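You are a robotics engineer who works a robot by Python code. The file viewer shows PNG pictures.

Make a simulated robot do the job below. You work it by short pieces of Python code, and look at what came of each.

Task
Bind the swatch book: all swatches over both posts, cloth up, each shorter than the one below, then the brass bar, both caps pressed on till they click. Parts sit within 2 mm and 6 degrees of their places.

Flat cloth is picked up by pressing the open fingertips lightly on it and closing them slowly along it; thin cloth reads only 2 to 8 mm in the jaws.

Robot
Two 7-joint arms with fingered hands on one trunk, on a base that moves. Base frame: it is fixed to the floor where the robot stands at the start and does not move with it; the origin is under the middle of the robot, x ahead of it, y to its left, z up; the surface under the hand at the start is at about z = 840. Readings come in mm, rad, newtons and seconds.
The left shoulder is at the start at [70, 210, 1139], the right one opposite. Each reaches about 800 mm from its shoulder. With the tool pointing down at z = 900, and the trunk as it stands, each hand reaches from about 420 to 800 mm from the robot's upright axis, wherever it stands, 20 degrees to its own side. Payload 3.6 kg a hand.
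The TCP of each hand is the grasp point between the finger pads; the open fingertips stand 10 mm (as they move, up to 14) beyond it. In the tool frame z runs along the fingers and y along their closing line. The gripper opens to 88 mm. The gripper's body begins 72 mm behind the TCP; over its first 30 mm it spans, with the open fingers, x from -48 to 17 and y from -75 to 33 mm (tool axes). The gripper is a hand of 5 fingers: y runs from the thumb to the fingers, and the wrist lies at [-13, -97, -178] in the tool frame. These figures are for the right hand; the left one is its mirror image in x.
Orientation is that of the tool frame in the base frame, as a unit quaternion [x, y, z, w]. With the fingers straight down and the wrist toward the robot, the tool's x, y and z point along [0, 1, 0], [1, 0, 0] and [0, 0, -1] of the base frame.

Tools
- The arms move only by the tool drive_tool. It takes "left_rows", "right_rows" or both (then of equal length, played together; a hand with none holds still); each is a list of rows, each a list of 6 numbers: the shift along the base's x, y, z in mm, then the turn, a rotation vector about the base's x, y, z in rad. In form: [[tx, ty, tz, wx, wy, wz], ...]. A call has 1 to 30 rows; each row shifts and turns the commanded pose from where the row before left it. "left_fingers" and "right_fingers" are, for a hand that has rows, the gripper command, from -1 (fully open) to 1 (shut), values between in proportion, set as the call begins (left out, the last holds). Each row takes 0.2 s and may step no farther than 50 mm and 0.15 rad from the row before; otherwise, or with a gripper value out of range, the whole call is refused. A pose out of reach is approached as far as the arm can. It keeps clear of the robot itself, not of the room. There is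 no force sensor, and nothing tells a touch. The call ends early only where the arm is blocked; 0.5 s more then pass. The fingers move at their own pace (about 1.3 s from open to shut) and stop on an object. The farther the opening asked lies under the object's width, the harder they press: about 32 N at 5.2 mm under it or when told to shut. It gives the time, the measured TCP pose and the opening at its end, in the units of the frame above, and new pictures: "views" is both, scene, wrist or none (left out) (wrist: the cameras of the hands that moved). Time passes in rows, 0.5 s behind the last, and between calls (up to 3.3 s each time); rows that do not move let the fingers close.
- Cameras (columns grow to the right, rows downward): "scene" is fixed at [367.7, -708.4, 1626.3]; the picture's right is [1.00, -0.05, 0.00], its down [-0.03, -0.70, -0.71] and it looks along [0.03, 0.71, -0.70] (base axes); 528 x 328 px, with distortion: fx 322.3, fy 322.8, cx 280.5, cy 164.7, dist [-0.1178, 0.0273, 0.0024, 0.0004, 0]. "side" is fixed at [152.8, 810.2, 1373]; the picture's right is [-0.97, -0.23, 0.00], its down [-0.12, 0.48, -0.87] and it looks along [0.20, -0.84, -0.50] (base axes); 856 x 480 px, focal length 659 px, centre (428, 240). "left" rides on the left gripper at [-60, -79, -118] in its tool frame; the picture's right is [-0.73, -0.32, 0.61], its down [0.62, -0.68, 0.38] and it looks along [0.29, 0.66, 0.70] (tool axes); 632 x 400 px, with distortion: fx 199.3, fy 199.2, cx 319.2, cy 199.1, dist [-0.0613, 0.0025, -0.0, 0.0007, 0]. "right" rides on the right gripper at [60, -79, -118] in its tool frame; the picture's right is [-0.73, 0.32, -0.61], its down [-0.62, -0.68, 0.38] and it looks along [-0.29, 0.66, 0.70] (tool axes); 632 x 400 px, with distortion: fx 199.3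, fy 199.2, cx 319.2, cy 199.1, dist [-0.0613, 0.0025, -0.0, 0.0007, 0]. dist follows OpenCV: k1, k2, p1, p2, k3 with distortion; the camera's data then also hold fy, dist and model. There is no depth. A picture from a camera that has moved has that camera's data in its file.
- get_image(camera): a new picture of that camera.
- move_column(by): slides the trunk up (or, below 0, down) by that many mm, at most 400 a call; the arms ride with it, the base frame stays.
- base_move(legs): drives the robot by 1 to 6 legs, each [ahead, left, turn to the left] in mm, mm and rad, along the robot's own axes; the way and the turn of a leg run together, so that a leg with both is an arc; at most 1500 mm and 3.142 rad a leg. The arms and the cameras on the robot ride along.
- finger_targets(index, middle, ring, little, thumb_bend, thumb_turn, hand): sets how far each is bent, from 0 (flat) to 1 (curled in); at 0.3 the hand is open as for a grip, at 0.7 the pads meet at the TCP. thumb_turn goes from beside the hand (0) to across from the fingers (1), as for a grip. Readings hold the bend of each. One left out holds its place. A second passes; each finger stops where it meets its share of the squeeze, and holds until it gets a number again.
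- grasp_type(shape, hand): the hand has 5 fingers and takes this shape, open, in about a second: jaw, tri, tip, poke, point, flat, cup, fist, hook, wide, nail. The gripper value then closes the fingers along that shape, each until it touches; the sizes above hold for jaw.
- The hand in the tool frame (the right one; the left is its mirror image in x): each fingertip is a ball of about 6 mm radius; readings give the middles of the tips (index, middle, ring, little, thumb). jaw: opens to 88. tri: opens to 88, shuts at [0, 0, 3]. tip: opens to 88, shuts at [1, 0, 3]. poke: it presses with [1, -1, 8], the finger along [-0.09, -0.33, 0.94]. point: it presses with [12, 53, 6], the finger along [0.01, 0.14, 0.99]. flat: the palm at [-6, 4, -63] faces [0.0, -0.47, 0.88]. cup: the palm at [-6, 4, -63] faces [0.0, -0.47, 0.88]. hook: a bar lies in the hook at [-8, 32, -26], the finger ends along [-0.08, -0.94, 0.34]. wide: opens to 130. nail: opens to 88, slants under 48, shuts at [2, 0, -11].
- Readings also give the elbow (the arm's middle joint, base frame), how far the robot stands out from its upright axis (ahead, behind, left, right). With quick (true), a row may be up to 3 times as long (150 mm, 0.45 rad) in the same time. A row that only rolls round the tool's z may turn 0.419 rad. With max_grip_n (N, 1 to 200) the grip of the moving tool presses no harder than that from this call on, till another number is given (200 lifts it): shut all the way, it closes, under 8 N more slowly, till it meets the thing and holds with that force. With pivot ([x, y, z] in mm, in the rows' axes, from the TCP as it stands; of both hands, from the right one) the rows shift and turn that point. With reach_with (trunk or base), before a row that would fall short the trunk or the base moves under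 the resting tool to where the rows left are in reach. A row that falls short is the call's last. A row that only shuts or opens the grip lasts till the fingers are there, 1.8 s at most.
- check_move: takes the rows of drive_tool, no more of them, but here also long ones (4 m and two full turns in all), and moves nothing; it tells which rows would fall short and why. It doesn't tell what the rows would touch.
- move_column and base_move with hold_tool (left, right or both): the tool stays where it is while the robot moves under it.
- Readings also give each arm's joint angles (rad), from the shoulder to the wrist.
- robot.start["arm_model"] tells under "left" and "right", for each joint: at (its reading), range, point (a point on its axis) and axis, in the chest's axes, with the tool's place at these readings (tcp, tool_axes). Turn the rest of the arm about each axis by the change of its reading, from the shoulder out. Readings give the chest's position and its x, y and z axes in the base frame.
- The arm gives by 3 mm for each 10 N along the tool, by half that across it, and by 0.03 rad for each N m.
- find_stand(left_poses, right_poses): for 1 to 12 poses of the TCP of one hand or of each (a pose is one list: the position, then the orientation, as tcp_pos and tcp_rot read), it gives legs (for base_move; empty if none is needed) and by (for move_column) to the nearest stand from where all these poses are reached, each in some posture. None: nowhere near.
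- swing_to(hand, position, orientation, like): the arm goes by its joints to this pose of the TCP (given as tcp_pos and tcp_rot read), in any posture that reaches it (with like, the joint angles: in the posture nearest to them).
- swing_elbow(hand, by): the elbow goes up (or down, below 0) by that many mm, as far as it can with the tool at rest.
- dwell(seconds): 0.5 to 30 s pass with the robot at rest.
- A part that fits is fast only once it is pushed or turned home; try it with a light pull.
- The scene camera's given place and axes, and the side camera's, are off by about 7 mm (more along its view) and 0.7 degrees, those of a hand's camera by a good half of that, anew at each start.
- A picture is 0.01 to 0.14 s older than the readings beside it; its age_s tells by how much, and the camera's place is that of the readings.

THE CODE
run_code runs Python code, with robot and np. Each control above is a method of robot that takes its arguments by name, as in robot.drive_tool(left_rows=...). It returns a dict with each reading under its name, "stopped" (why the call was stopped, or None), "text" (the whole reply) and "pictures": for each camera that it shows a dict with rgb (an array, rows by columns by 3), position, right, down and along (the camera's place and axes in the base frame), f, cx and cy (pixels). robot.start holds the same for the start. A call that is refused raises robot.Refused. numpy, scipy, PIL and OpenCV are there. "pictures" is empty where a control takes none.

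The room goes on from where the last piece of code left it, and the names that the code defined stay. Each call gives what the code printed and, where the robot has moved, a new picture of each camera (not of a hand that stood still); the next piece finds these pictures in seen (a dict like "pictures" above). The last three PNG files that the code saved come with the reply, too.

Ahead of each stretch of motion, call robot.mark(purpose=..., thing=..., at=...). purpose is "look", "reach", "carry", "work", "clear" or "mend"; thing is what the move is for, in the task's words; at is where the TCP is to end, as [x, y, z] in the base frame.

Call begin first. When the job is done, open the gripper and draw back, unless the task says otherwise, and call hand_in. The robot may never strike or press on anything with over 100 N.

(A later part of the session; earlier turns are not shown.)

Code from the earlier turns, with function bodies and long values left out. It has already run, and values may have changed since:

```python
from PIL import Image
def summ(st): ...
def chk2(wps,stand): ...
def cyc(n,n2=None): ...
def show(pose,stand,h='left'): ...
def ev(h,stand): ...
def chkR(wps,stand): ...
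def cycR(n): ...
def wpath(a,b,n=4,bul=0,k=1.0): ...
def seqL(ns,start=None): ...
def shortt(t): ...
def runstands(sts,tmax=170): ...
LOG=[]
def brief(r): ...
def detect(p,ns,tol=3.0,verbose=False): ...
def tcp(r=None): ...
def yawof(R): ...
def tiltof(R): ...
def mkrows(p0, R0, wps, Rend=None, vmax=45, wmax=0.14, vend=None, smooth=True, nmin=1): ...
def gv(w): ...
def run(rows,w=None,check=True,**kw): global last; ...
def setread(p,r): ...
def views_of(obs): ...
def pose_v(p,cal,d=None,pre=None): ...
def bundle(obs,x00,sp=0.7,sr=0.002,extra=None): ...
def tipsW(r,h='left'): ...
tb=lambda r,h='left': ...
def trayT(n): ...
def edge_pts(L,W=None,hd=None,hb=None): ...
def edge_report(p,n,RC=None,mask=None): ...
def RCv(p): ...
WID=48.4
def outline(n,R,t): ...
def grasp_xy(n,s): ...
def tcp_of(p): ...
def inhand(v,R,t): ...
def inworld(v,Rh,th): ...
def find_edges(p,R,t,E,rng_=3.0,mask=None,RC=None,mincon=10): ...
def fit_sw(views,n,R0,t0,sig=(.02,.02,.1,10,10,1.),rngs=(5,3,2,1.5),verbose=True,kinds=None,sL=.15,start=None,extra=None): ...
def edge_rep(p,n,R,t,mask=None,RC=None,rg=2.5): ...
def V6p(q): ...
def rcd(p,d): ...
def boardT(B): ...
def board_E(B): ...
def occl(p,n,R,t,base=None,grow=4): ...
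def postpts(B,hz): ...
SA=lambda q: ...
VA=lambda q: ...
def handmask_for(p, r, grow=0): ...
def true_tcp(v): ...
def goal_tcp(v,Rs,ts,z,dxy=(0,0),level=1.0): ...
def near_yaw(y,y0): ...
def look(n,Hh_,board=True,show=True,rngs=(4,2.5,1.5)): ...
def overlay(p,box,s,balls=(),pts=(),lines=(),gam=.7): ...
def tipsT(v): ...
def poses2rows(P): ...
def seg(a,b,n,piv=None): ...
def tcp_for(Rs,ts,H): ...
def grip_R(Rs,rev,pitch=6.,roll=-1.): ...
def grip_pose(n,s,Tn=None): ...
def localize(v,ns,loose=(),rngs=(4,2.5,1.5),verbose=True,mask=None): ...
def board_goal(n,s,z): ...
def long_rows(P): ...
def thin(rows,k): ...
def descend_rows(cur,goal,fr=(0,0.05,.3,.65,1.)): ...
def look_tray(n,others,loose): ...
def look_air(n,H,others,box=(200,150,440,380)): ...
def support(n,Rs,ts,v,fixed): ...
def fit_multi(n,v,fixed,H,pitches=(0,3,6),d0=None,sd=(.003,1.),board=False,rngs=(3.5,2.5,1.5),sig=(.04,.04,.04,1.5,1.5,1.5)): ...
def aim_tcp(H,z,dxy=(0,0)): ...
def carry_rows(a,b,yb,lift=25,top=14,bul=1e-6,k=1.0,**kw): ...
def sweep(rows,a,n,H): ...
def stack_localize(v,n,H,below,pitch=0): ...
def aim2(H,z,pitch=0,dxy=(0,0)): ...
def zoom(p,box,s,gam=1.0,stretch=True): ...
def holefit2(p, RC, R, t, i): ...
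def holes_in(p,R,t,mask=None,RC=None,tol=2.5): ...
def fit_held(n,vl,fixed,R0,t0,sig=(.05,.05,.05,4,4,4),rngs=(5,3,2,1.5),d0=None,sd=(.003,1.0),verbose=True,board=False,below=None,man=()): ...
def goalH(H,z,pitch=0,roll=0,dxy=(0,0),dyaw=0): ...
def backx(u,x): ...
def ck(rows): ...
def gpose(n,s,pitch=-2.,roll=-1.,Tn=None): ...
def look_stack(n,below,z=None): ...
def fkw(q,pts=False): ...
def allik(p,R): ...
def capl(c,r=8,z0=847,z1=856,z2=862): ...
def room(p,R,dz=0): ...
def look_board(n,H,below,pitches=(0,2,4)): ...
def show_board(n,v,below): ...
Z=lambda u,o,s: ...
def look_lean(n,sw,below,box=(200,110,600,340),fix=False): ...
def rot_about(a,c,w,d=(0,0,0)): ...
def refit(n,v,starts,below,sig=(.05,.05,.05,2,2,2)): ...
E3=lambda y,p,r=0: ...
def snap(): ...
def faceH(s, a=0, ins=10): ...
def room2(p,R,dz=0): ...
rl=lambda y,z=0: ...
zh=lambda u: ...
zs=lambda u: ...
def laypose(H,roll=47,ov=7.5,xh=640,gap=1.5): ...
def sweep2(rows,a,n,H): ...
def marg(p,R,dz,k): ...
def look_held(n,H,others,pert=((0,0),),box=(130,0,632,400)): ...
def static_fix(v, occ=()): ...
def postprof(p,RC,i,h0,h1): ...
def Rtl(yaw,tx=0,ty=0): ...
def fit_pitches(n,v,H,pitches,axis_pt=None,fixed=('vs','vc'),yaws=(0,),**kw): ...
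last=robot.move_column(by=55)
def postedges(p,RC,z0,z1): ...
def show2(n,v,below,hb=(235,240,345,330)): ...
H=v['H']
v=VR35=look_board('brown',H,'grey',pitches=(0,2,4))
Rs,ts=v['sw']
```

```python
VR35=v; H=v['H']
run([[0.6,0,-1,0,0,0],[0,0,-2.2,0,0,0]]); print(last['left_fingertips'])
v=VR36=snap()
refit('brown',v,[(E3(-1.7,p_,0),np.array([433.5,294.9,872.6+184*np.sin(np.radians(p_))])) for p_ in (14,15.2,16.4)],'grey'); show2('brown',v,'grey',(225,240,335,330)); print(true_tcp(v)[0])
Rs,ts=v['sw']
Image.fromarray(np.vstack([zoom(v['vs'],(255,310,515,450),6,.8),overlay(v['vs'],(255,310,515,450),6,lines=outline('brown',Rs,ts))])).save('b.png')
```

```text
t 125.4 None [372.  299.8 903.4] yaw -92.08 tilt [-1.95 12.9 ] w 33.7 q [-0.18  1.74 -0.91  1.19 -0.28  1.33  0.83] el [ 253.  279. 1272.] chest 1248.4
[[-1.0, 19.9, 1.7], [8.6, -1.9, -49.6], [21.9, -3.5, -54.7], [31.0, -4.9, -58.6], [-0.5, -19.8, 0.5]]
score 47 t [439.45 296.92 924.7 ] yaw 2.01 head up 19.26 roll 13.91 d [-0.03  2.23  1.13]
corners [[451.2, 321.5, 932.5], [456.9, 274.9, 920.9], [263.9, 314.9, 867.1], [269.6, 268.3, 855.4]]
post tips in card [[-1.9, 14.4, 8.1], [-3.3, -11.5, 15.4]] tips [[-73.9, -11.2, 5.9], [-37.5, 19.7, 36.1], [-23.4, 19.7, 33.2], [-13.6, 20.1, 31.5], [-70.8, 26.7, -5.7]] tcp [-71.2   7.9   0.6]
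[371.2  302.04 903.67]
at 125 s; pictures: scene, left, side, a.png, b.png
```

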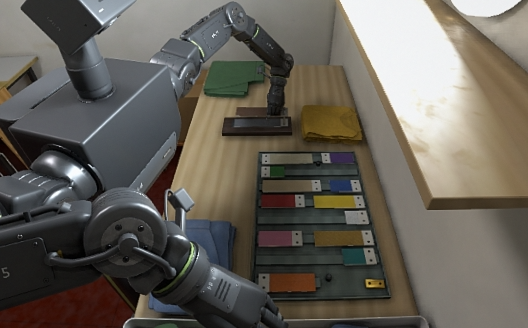

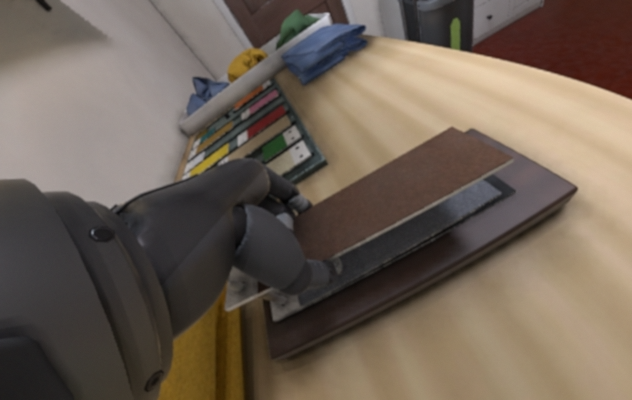

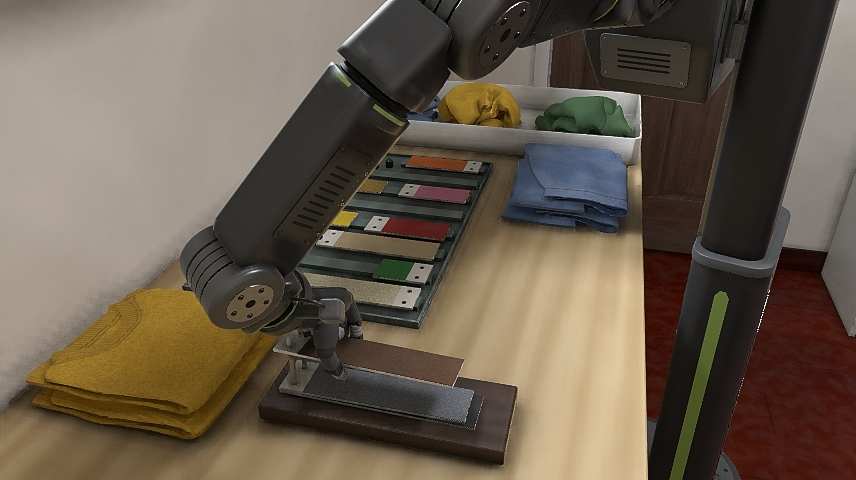

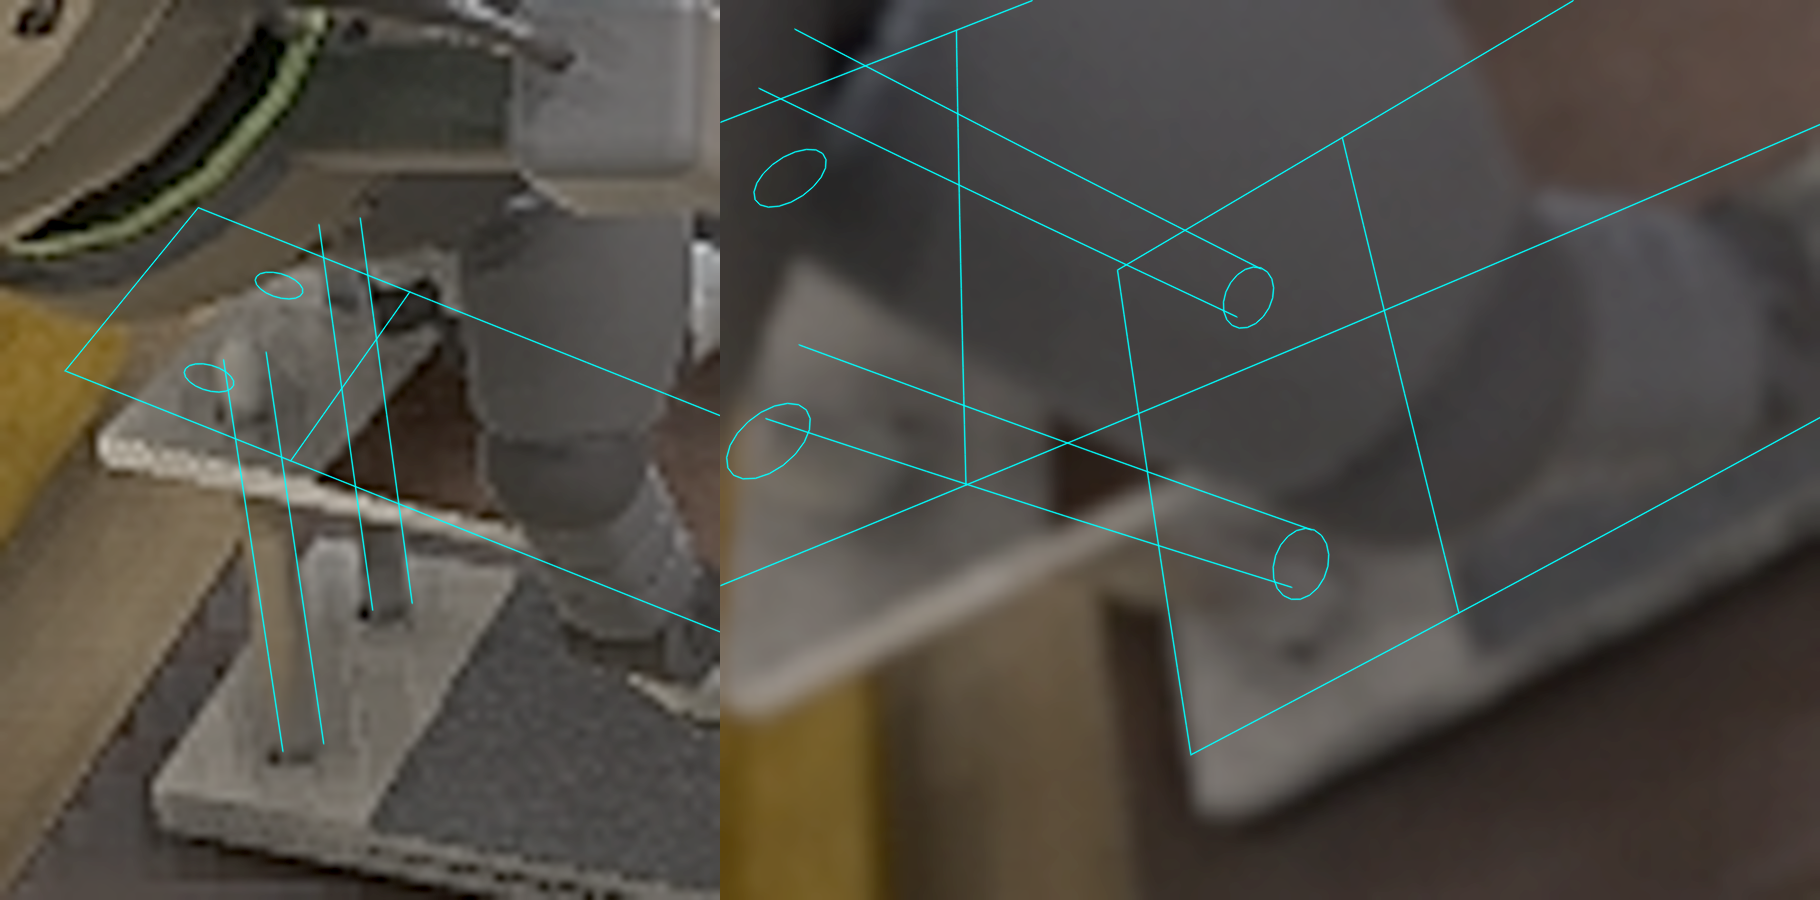

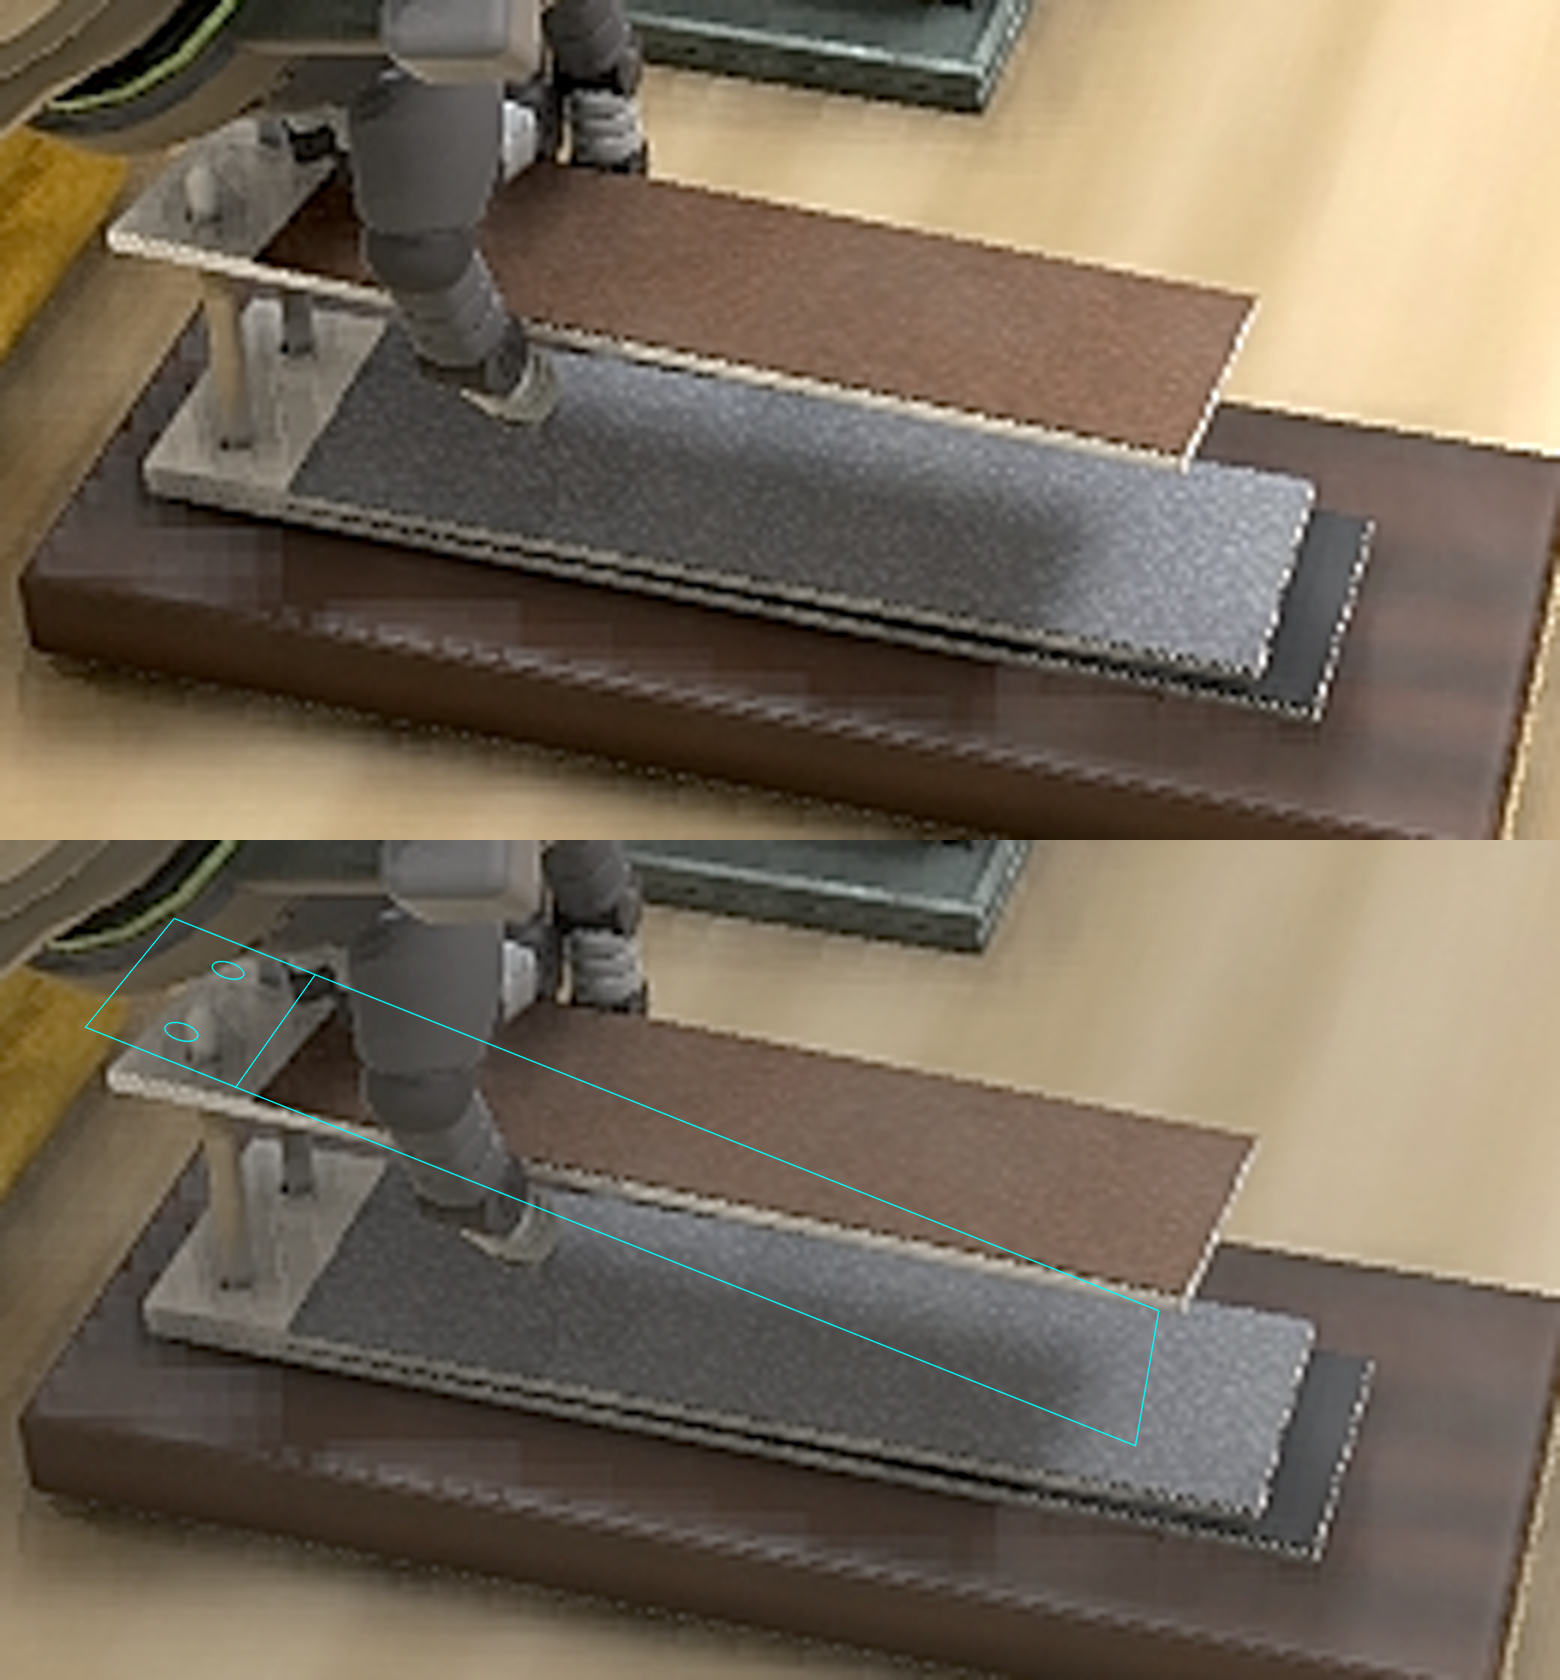

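```python
refit('brown',v,[(E3(y_,p_,r_),np.array([433.4,295.1,z_])) for y_,p_,r_,z_ in ((-2,1,3,921),(-3,2,5,920.5),(-1.5,0,0,921.5),(-2,2,7,921),(-4,1,4,920))],'grey'); show2('brown',v,'grey',(215,240,325,330)); print(true_tcp(v)[0])
Rs,ts=v['sw']
Image.fromarray(np.vstack([overlay(v,(200,110,560,340),4,[(X,6) for X in tipsT(v)],lines=outline('brown',Rs,ts))[:,:1440],overlay(v['vs'],(255,310,495,450),6,[(X,6) for X in tipsT(v)],lines=outline('brown',Rs,ts))])).save('b.png')
```

```text
score 192 t [433.23 294.74 920.29] yaw -3.75 head up 0.31 roll 6.70 d [-0.37 -2.15  1.82]
corners [[449.2, 318.1, 920.2], [446.1, 270.2, 914.6], [251.2, 331.1, 919.1], [248.1, 283.1, 913.5]]
post tips in card [[-0.6, 15.4, 12.9], [0.6, -11.3, 16.1]] tips [[-63.2, -22.9, -13.6], [-43.1, 6.8, 30.1], [-29.1, 9.2, 31.7], [-19.4, 11.2, 33.2], [-63.8, 16.5, -18.8]] tcp [-62.5  -3.  -15.4]
[370.87 297.66 904.36]
at 125 s; pictures: a.png, b.png
```

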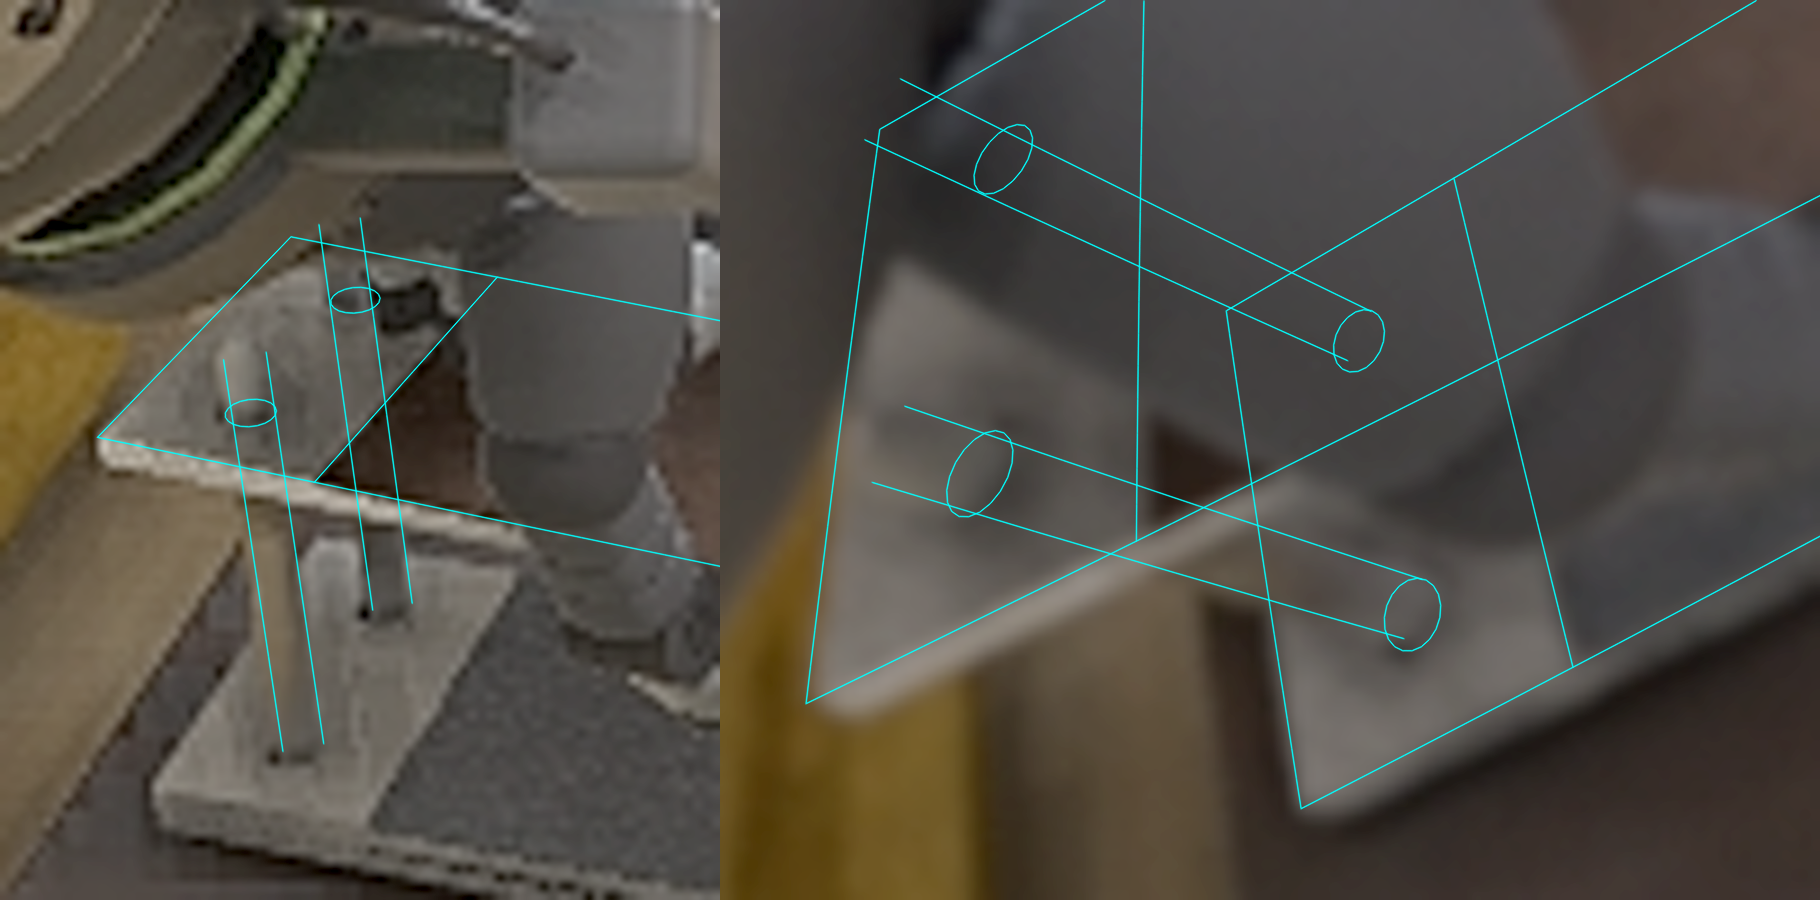

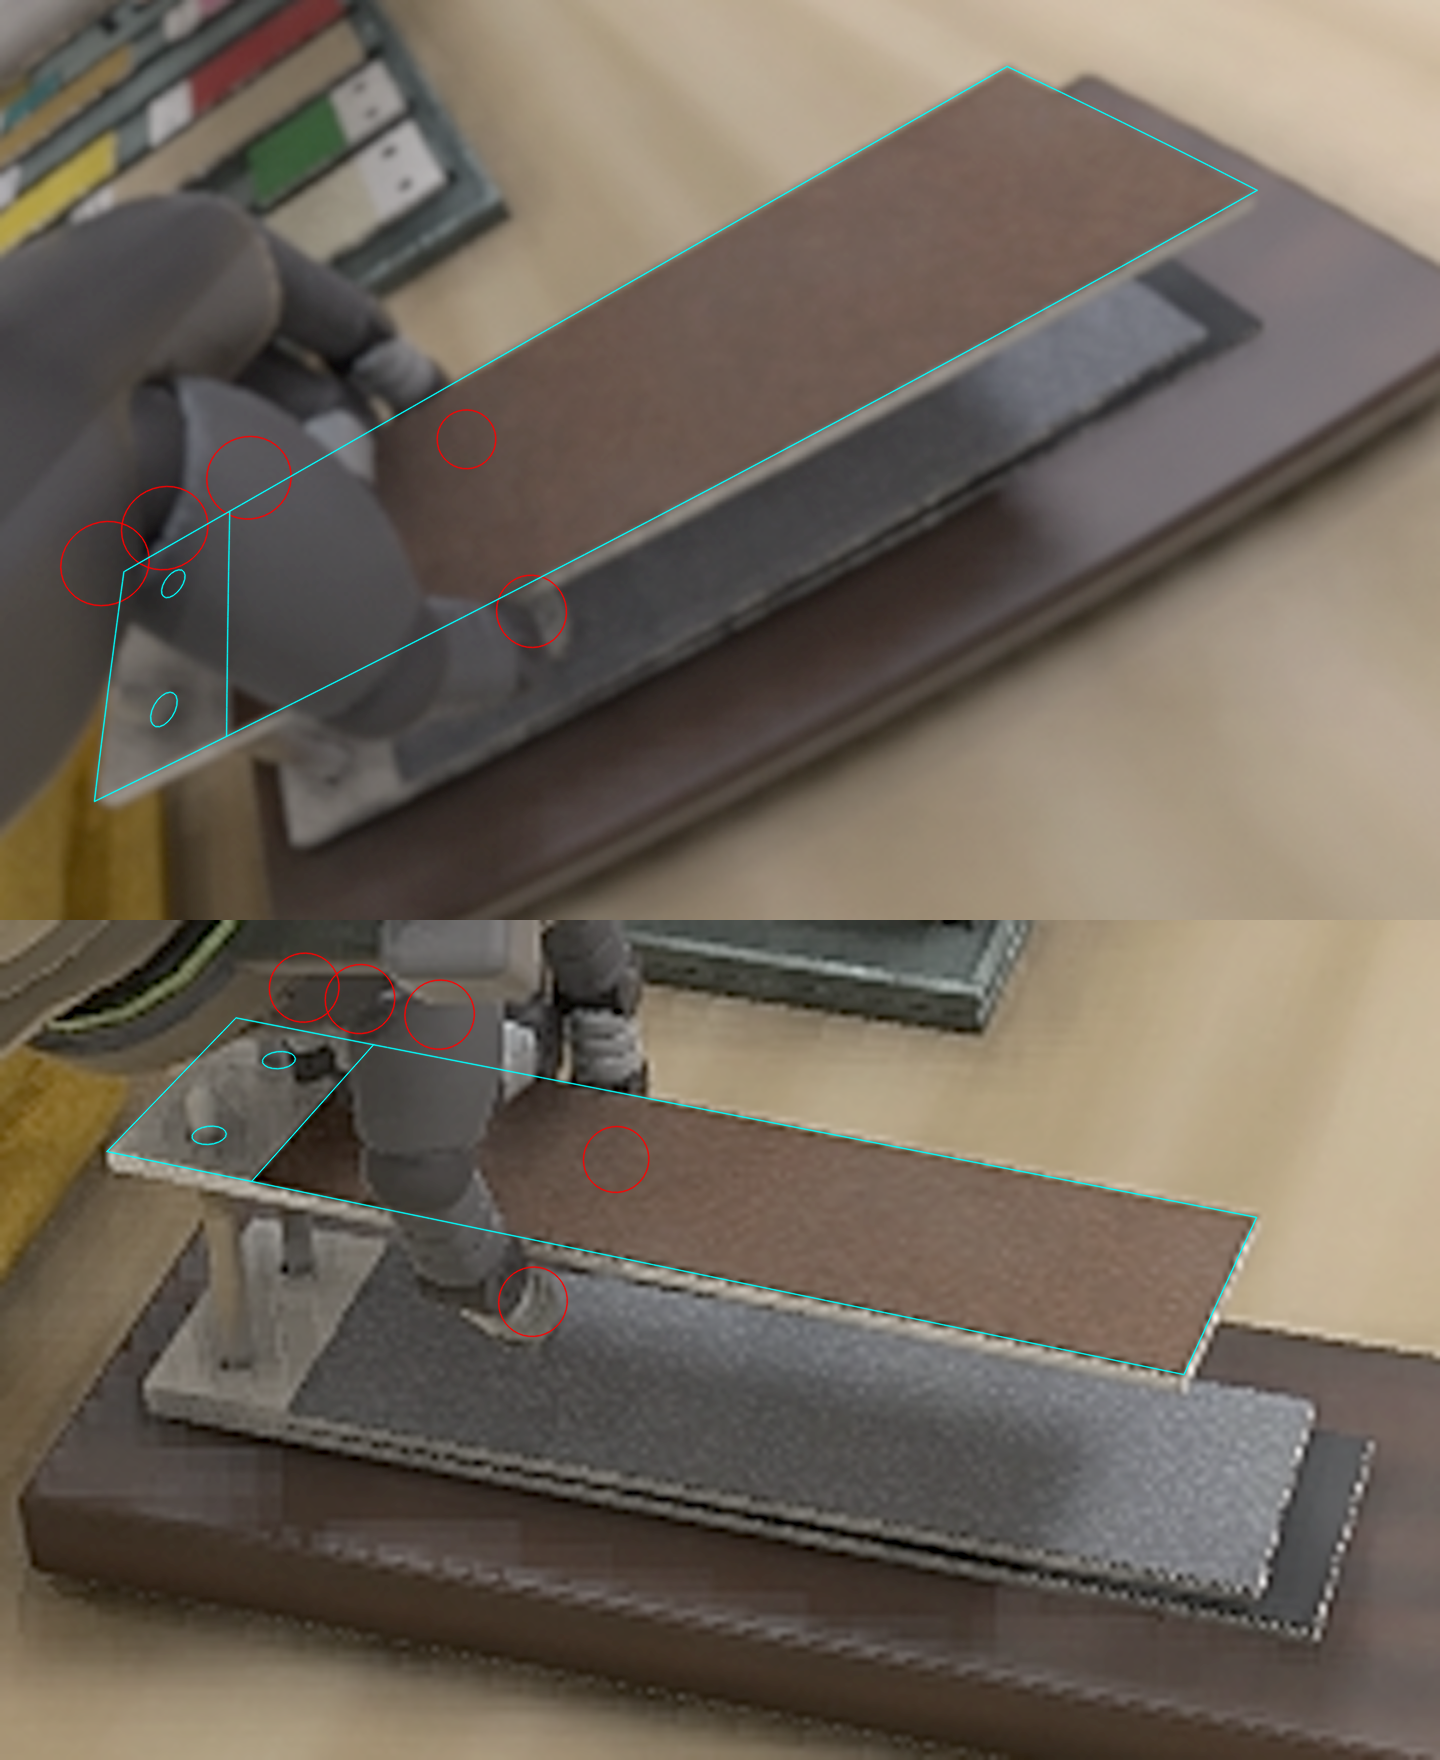

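```python
VR36=v; H=v['H']; cur=true_tcp(v); Rs,ts=v['sw']
a=rot_about(cur,ts,[0,0,np.radians(2.3)],(0,0.3,0))
rows=poses2rows([cur]+seg(cur,a,2))+[[0,0,-2.5,0,0,0]]*2; print(np.array(rows))
run(rows); print(last['left_fingertips'])
v=VR37=snap()
def hang(y_,p_,r_,z_): return (E3(y_,p_,r_),np.array([433.3,295.,z_]))
refit('brown',v,[hang(-1.5,0.3,6.7,915.3),hang(-2,2.5,6.7,917.8),hang(-2,5,6.7,920),hang(-3.5,2.5,6.7,917.8)],'grey'); show2('brown',v,'grey',(215,240,325,330)); print(true_tcp(v)[0])
```

```text
[[-0.03 -1.1   0.    0.    0.    0.02]
 [-0.03 -1.1   0.    0.   -0.    0.02]
 [ 0.    0.   -2.5   0.    0.    0.  ]
 [ 0.    0.   -2.5   0.    0.    0.  ]]
t 126.8 None [372.  296.3 900. ] yaw -90.00 tilt [-2.3  12.98] w 33.9 q [-0.18  1.74 -0.92  1.19 -0.26  1.31  0.84] el [ 250.  279. 1273.] chest 1248.4
[[0.2, 23.0, 2.6], [7.4, -2.7, -40.2], [21.5, -5.7, -47.2], [31.4, -6.3, -53.0], [0.1, -24.3, 2.5]]
score 182 t [433.23 294.26 920.04] yaw -1.07 head up 5.90 roll 5.48 d [-0.11 -1.95  1.36]
corners [[448.1, 318.4, 920.9], [447.7, 270.2, 916.2], [250.7, 322.1, 900.5], [250.3, 273.9, 895.8]]
post tips in card [[1.5, 15.7, 13.4], [1.4, -11.1, 16.0]] tips [[-63.7, -25.7, -12.7], [-43.9, 5.5, 21.7], [-28.4, 9.1, 23.3], [-17.1, 10.3, 25.5], [-65.0, 21.2, -18.9]] tcp [-63.7  -2.5 -13.3]
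[371.25 294.17 900.11]
at 127 s; pictures: scene, left, side, a.png
```

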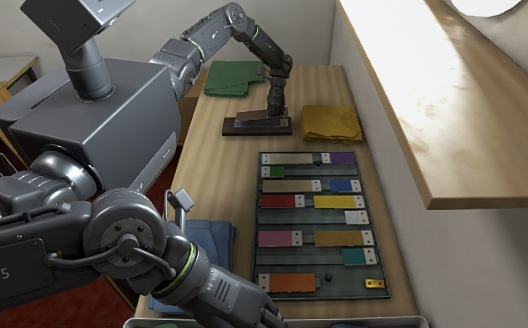

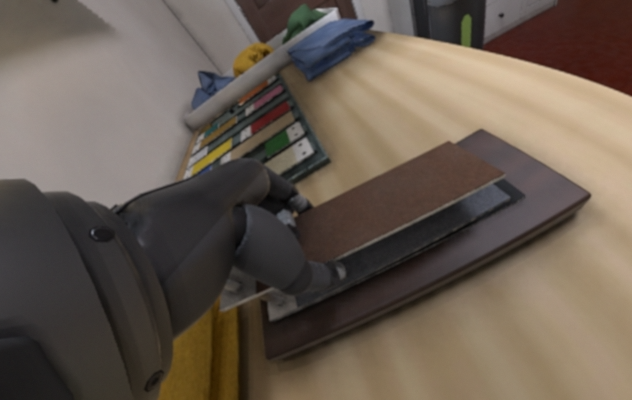

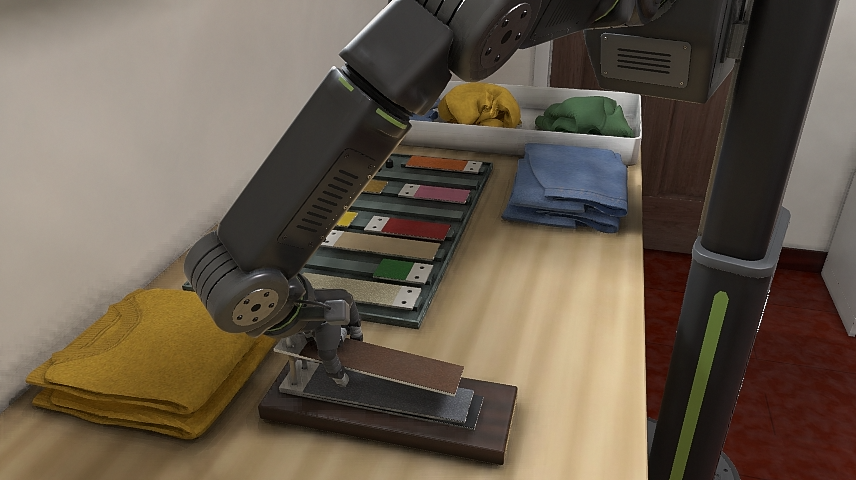

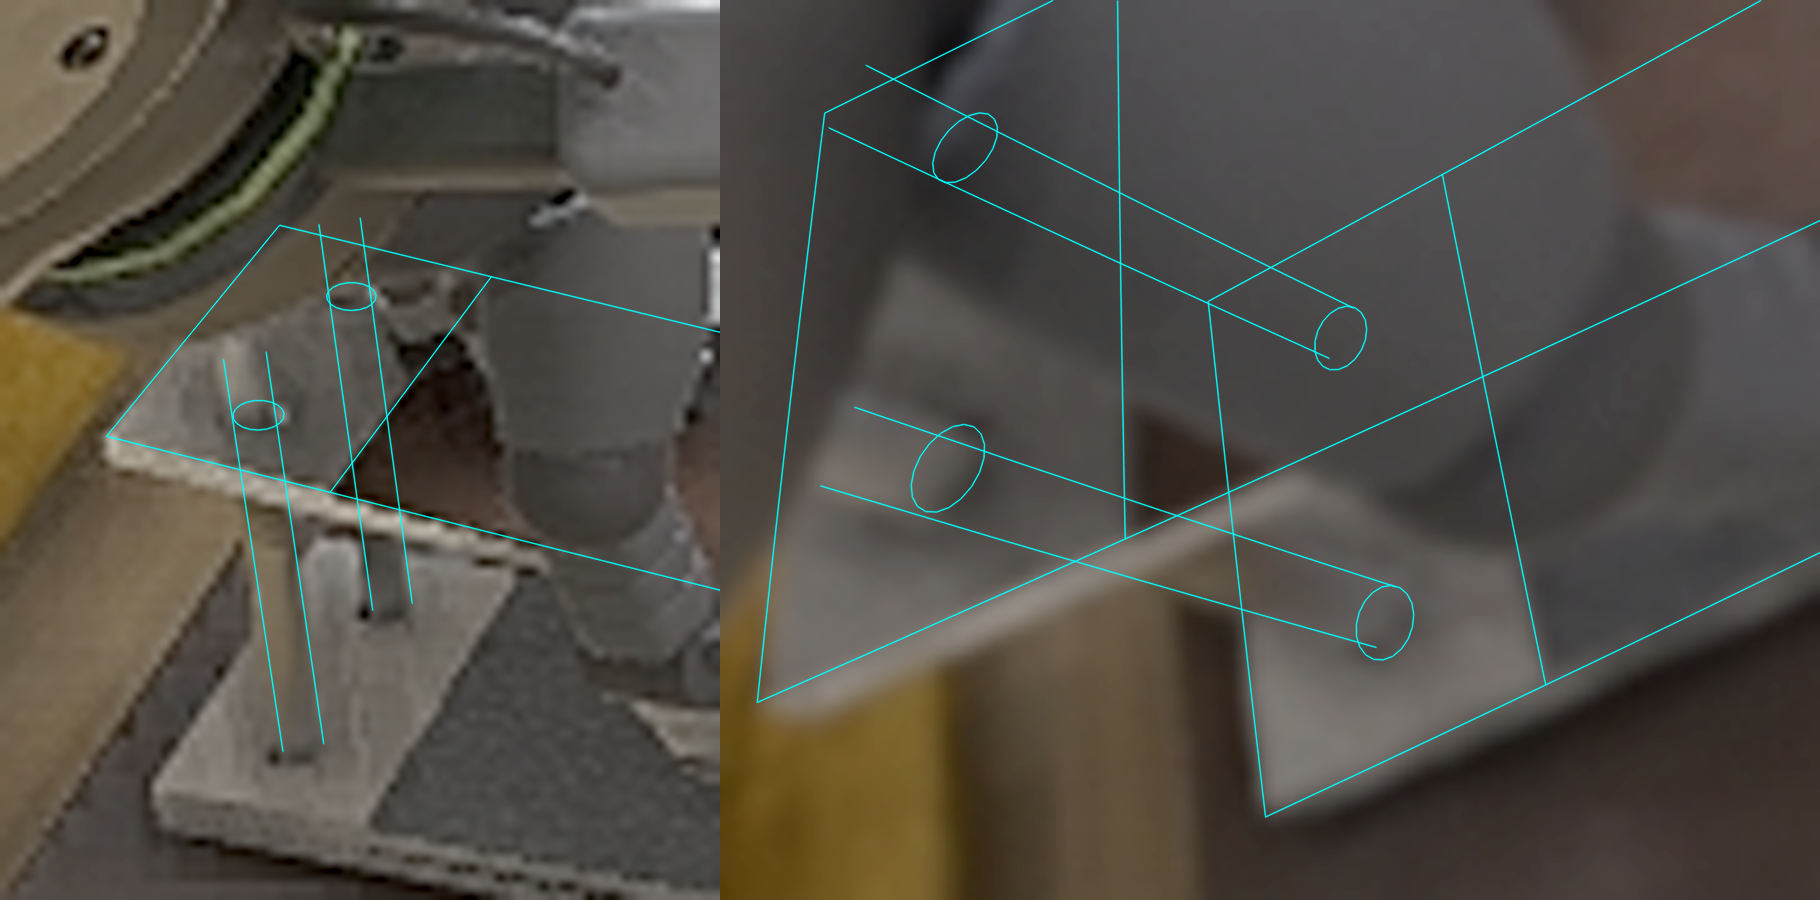

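```python
print(last['left_bend'],last['left_fingertips'])
for i,r in enumerate(LOG):
    if r['left_shape']=='tip' or i in (47,48,51,12,43): print(i,r['left_shape'],r['left_gripper_width'],r['left_bend'],r['left_fingertips'])
p,R=true_tcp(v); Rs,ts=v['sw']; print('card normal in tool',R.T@Rs[:,2],'hole centre in tool',R.T@(ts-p))
print(robot.finger_targets.__doc__)
```

```text
[0.54, 0.94, 0.96, 0.97, 0.54, 1.0] [[0.2, 23.0, 2.6], [7.4, -2.7, -40.2], [21.5, -5.7, -47.2], [31.4, -6.3, -53.0], [0.1, -24.3, 2.5]]
12 jaw 30.2 [0.57, 0.58, 0.53, 0.56, 0.55, 1.0] [[-5.0, 20.3, 2.6], [8.3, 18.3, 3.3], [22.9, 25.2, -0.5], [37.4, 22.8, -9.7], [-1.7, -21.6, 2.0]]
33 tip 87.4 [0.3, 0.92, 0.92, 0.93, 0.33, 0.98] [[0.0, 48.2, 2.6], [6.6, -3.0, -37.4], [20.8, -7.3, -42.5], [30.9, -7.0, -48.3], [-0.1, -50.1, 1.0]]
34 tip 61.8 [0.43, 0.93, 0.95, 0.96, 0.43, 0.99] [[-0.3, 35.0, 3.8], [6.6, -2.5, -39.0], [21.4, -5.6, -45.4], [31.4, -7.0, -51.8], [0.3, -35.1, 3.2]]
35 tip 61.8 [0.43, 0.93, 0.95, 0.96, 0.43, 0.99] [[-0.3, 35.0, 3.8], [6.6, -2.5, -39.0], [21.4, -5.6, -45.4], [31.4, -7.0, -51.8], [0.3, -35.1, 3.2]]
36 tip 39.6 [0.5, 0.98, 0.99, 1.0, 0.55, 1.0] [[-0.4, 27.9, 3.0], [7.5, -3.5, -46.6], [21.1, -6.6, -52.2], [29.7, -7.0, -56.7], [0.0, -27.0, 2.1]]
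37 tip 41.0 [0.49, 1.0, 1.0, 1.0, 0.54, 1.0] [[-1.7, 28.3, 4.2], [6.5, -1.9, -48.9], [21.1, -4.3, -55.0], [31.0, -5.4, -58.8], [0.8, -26.6, 2.7]]
38 tip 37.6 [0.5, 1.0, 1.0, 1.0, 0.55, 1.0] [[-1.3, 28.1, 3.8], [6.5, -1.9, -48.9], [21.1, -4.3, -55.0], [31.0, -5.4, -58.8], [0.2, -26.1, 2.5]]
39 tip 35.6 [0.49, 1.0, 1.0, 1.0, 0.55, 0.98] [[1.0, 27.5, 3.4], [6.5, -1.9, -48.9], [21.1, -4.3, -55.0], [31.0, -5.4, -58.8], [-4.0, -25.4, 2.3]]
40 tip 38.2 [0.49, 1.0, 1.0, 1.0, 0.6, 1.0] [[-4.3, 27.6, 4.1], [6.5, -1.9, -48.9], [21.1, -4.3, -55.0], [31.0, -5.4, -58.8], [2.0, -25.0, 2.1]]
41 tip 41.2 [0.48, 0.97, 0.99, 1.0, 0.56, 1.0] [[-2.8, 30.9, 4.2], [6.7, -2.3, -45.3], [20.9, -5.9, -50.6], [30.7, -5.9, -55.9], [-0.1, -24.8, 2.0]]
42 tip 42.8 [0.48, 1.0, 1.0, 1.0, 0.53, 1.0] [[-2.8, 30.9, 4.2], [6.3, -1.7, -48.3], [20.9, -4.1, -54.3], [31.0, -4.8, -59.3], [3.4, -26.3, 2.2]]
43 tip 26.8 [0.57, 1.0, 1.0, 1.0, 0.62, 1.0] [[0.2, 20.0, 2.6], [6.3, -1.7, -48.3], [20.6, -3.6, -55.0], [31.0, -4.8, -59.3], [1.5, -10.8, 1.0]]
44 tip 63.0 [0.42, 0.93, 0.95, 0.96, 0.4, 1.0] [[-0.1, 35.7, 2.7], [7.3, -2.9, -39.7], [21.3, -6.4, -46.3], [30.2, -7.0, -51.4], [0.5, -36.7, 3.6]]
47 jaw 0.1 [0.7, 0.71, 0.71, 0.72, 0.68, 1.0] [[-5.0, 4.0, 3.5], [8.6, 2.4, 1.2], [22.8, 1.5, 1.0], [35.2, 0.4, -11.8], [-1.3, -6.5, 1.9]]
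48 jaw 0.1 [0.68, 0.71, 0.72, 0.72, 0.68, 1.0] [[-6.3, 3.3, 4.0], [8.4, 1.9, 2.3], [23.5, 0.1, -0.7], [35.2, 0.4, -11.8], [-1.3, -6.5, 1.9]]
51 jaw 9.9 [0.64, 0.65, 0.66, 0.65, 0.66, 1.0] [[-5.2, 11.6, 4.5], [10.4, 10.9, 2.7], [23.0, 12.8, -0.5], [35.7, 13.6, -10.9], [0.1, -11.7, 2.1]]
52 tip 77.4 [0.31, 0.92, 0.92, 0.93, 0.35, 0.98] [[-0.6, 48.7, 3.2], [8.2, -2.7, -39.6], [21.2, -7.0, -41.5], [30.5, -7.0, -46.9], [-0.3, -49.6, 1.3]]
53 tip 55.6 [0.45, 0.93, 0.95, 0.96, 0.45, 1.0] [[-0.4, 32.6, 4.1], [8.3, -3.4, -39.4], [21.1, -5.9, -46.9], [30.2, -7.0, -51.9], [-0.5, -33.4, 3.2]]
54 tip 55.3 [0.45, 0.93, 0.95, 0.96, 0.45, 1.0] [[-0.4, 32.6, 4.1], [8.3, -3.4, -39.4], [21.1, -5.9, -46.9], [30.2, -7.0, -51.9], [-0.5, -33.4, 3.2]]
55 tip 55.3 [0.45, 0.93, 0.95, 0.96, 0.45, 1.0] [[-0.4, 32.6, 4.1], [8.3, -3.4, -39.4], [21.1, -5.9, -46.9], [30.2, -7.0, -51.9], [-0.5, -33.4, 3.2]]
56 tip 55.3 [0.45, 0.93, 0.95, 0.96, 0.45, 1.0] [[-0.4, 32.6, 4.1], [8.3, -3.4, -39.4], [21.1, -5.9, -46.9], [30.2, -7.0, -51.9], [-0.5, -33.4, 3.2]]
57 tip 40.2 [0.51, 0.97, 0.99, 1.0, 0.55, 1.0] [[-1.3, 26.8, 3.5], [7.4, -3.1, -45.5], [20.2, -5.6, -50.2], [30.2, -7.1, -55.6], [0.2, -27.6, 2.2]]
58 tip 40.6 [0.51, 1.0, 1.0, 1.0, 0.53, 1.0] [[0.0, 27.0, 3.4], [8.6, -1.9, -49.6], [21.9, -3.5, -54.7], [31.0, -4.9, -58.6], [0.2, -27.6, 2.2]]
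59 tip 41.1 [0.51, 1.0, 1.0, 1.0, 0.53, 1.0] [[0.0, 27.0, 3.4], [8.6, -1.9, -49.6], [21.9, -3.5, -54.7], [31.0, -4.9, -58.6], [0.2, -27.6, 2.2]]
60 tip 40.8 [0.5, 1.0, 1.0, 1.0, 0.52, 1.0] [[-0.5, 27.1, 4.0], [8.6, -1.9, -49.6], [21.9, -3.5, -54.7], [31.0, -4.9, -58.6], [-0.2, -28.2, 3.1]]
61 tip 40.6 [0.51, 1.0, 1.0, 1.0, 0.52, 1.0] [[0.7, 26.9, 2.9], [8.6, -1.9, -49.6], [21.9, -3.5, -54.7], [31.0, -4.9, -58.6], [-1.3, -27.9, 3.1]]
62 tip 40.6 [0.51, 1.0, 1.0, 1.0, 0.52, 1.0] [[0.7, 26.9, 2.9], [8.6, -1.9, -49.6], [21.9, -3.5, -54.7], [31.0, -4.9, -58.6], [-1.3, -27.9, 3.1]]
63 tip 40.7 [0.51, 1.0, 1.0, 1.0, 0.51, 1.0] [[0.7, 26.9, 2.9], [8.6, -1.9, -49.6], [21.9, -3.5, -54.7], [31.0, -4.9, -58.6], [0.8, -28.4, 3.0]]
64 tip 40.6 [0.51, 1.0, 1.0, 1.0, 0.51, 1.0] [[0.7, 26.9, 2.9], [8.6, -1.9, -49.6], [21.9, -3.5, -54.7], [31.0, -4.9, -58.6], [0.8, -28.4, 3.0]]
65 tip 40.6 [0.5, 1.0, 1.0, 1.0, 0.51, 1.0] [[0.7, 26.9, 2.9], [8.6, -1.9, -49.6], [21.9, -3.5, -54.7], [31.0, -4.9, -58.6], [0.8, -28.4, 3.0]]
66 tip 33.7 [0.58, 1.0, 1.0, 1.0, 0.54, 1.0] [[-1.0, 19.9, 1.7], [8.6, -1.9, -49.6], [21.9, -3.5, -54.7], [31.0, -4.9, -58.6], [-0.5, -19.8, 0.5]]
67 tip 33.9 [0.54, 0.94, 0.96, 0.97, 0.54, 1.0] [[0.2, 23.0, 2.6], [7.4, -2.7, -40.2], [21.5, -5.7, -47.2], [31.4, -6.3, -53.0], [0.1, -24.3, 2.5]]
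card normal in tool [-0.32  0.14 -0.94] hole centre in tool [ 56.     0.94 -33.21]
None
at 127 s; pictures: none, as the robot has not moved
```

```python
VR37=v
robot.mark(purpose='work',thing='brown swatch',at=[371,294,892])
last=robot.finger_targets(ring=0.83,hand='left'); LOG.append(last); brief(last); print(last['left_bend'],last['left_fingertips'])
v=VR38=snap()
refit('brown',v,[hang(-1.1,p_,5.5,913.5+63.7*np.sin(np.radians(p_))) for p_ in (-7,-4,-1,2,5)],'grey'); print(true_tcp(v)[0])
def show3(n,v):
    Rs,ts=v['sw']
    Image.fromarray(np.vstack([overlay(v,(200,110,560,340),4,[(X,6) for X in tipsT(v)],lines=outline(n,Rs,ts))[:,:1440],overlay(v['vs'],(255,310,495,450),6,[(X,6) for X in tipsT(v)],lines=outline(n,Rs,ts))])).save('a.png')
show3('brown',v)
```

```text
t 127.7 stopped None L [372.0, 296.3, 899.9] [0.993, 0.0, -0.113, 0.02] w 32.6 q [-0.18  1.74 -0.92  1.19 -0.26  1.31  0.84] elbow [249.5, 279.1, 1273.2] chest [5.8, -183.9, 1248.4] base [5.2, -185.1, -0.317]
[0.54, 0.94, 0.92, 0.97, 0.54, 1.0] [[0.2, 23.0, 2.6], [7.4, -2.7, -40.2], [21.2, -8.0, -42.5], [31.4, -6.3, -53.0], [0.1, -24.3, 2.5]]
score 183 t [433.34 294.11 919.66] yaw -1.12 head up 5.88 roll 5.57 d [-0.15 -1.92  1.28]
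corners [[448.2, 318.2, 920.5], [447.8, 270.0, 915.8], [250.8, 322.0, 900.2], [250.4, 273.9, 895.5]]
post tips in card [[1.4, 15.9, 13.7], [1.4, -10.9, 16.4]] tips [[-63.8, -25.6, -12.3], [-44.0, 5.7, 22.0], [-30.3, 11.0, 19.0], [-17.3, 10.5, 25.8], [-65.2, 21.3, -18.7]] tcp [-63.8  -2.4 -13. ]
[371.21 294.18 900.03]
at 128 s; pictures: scene, side, a.png
```

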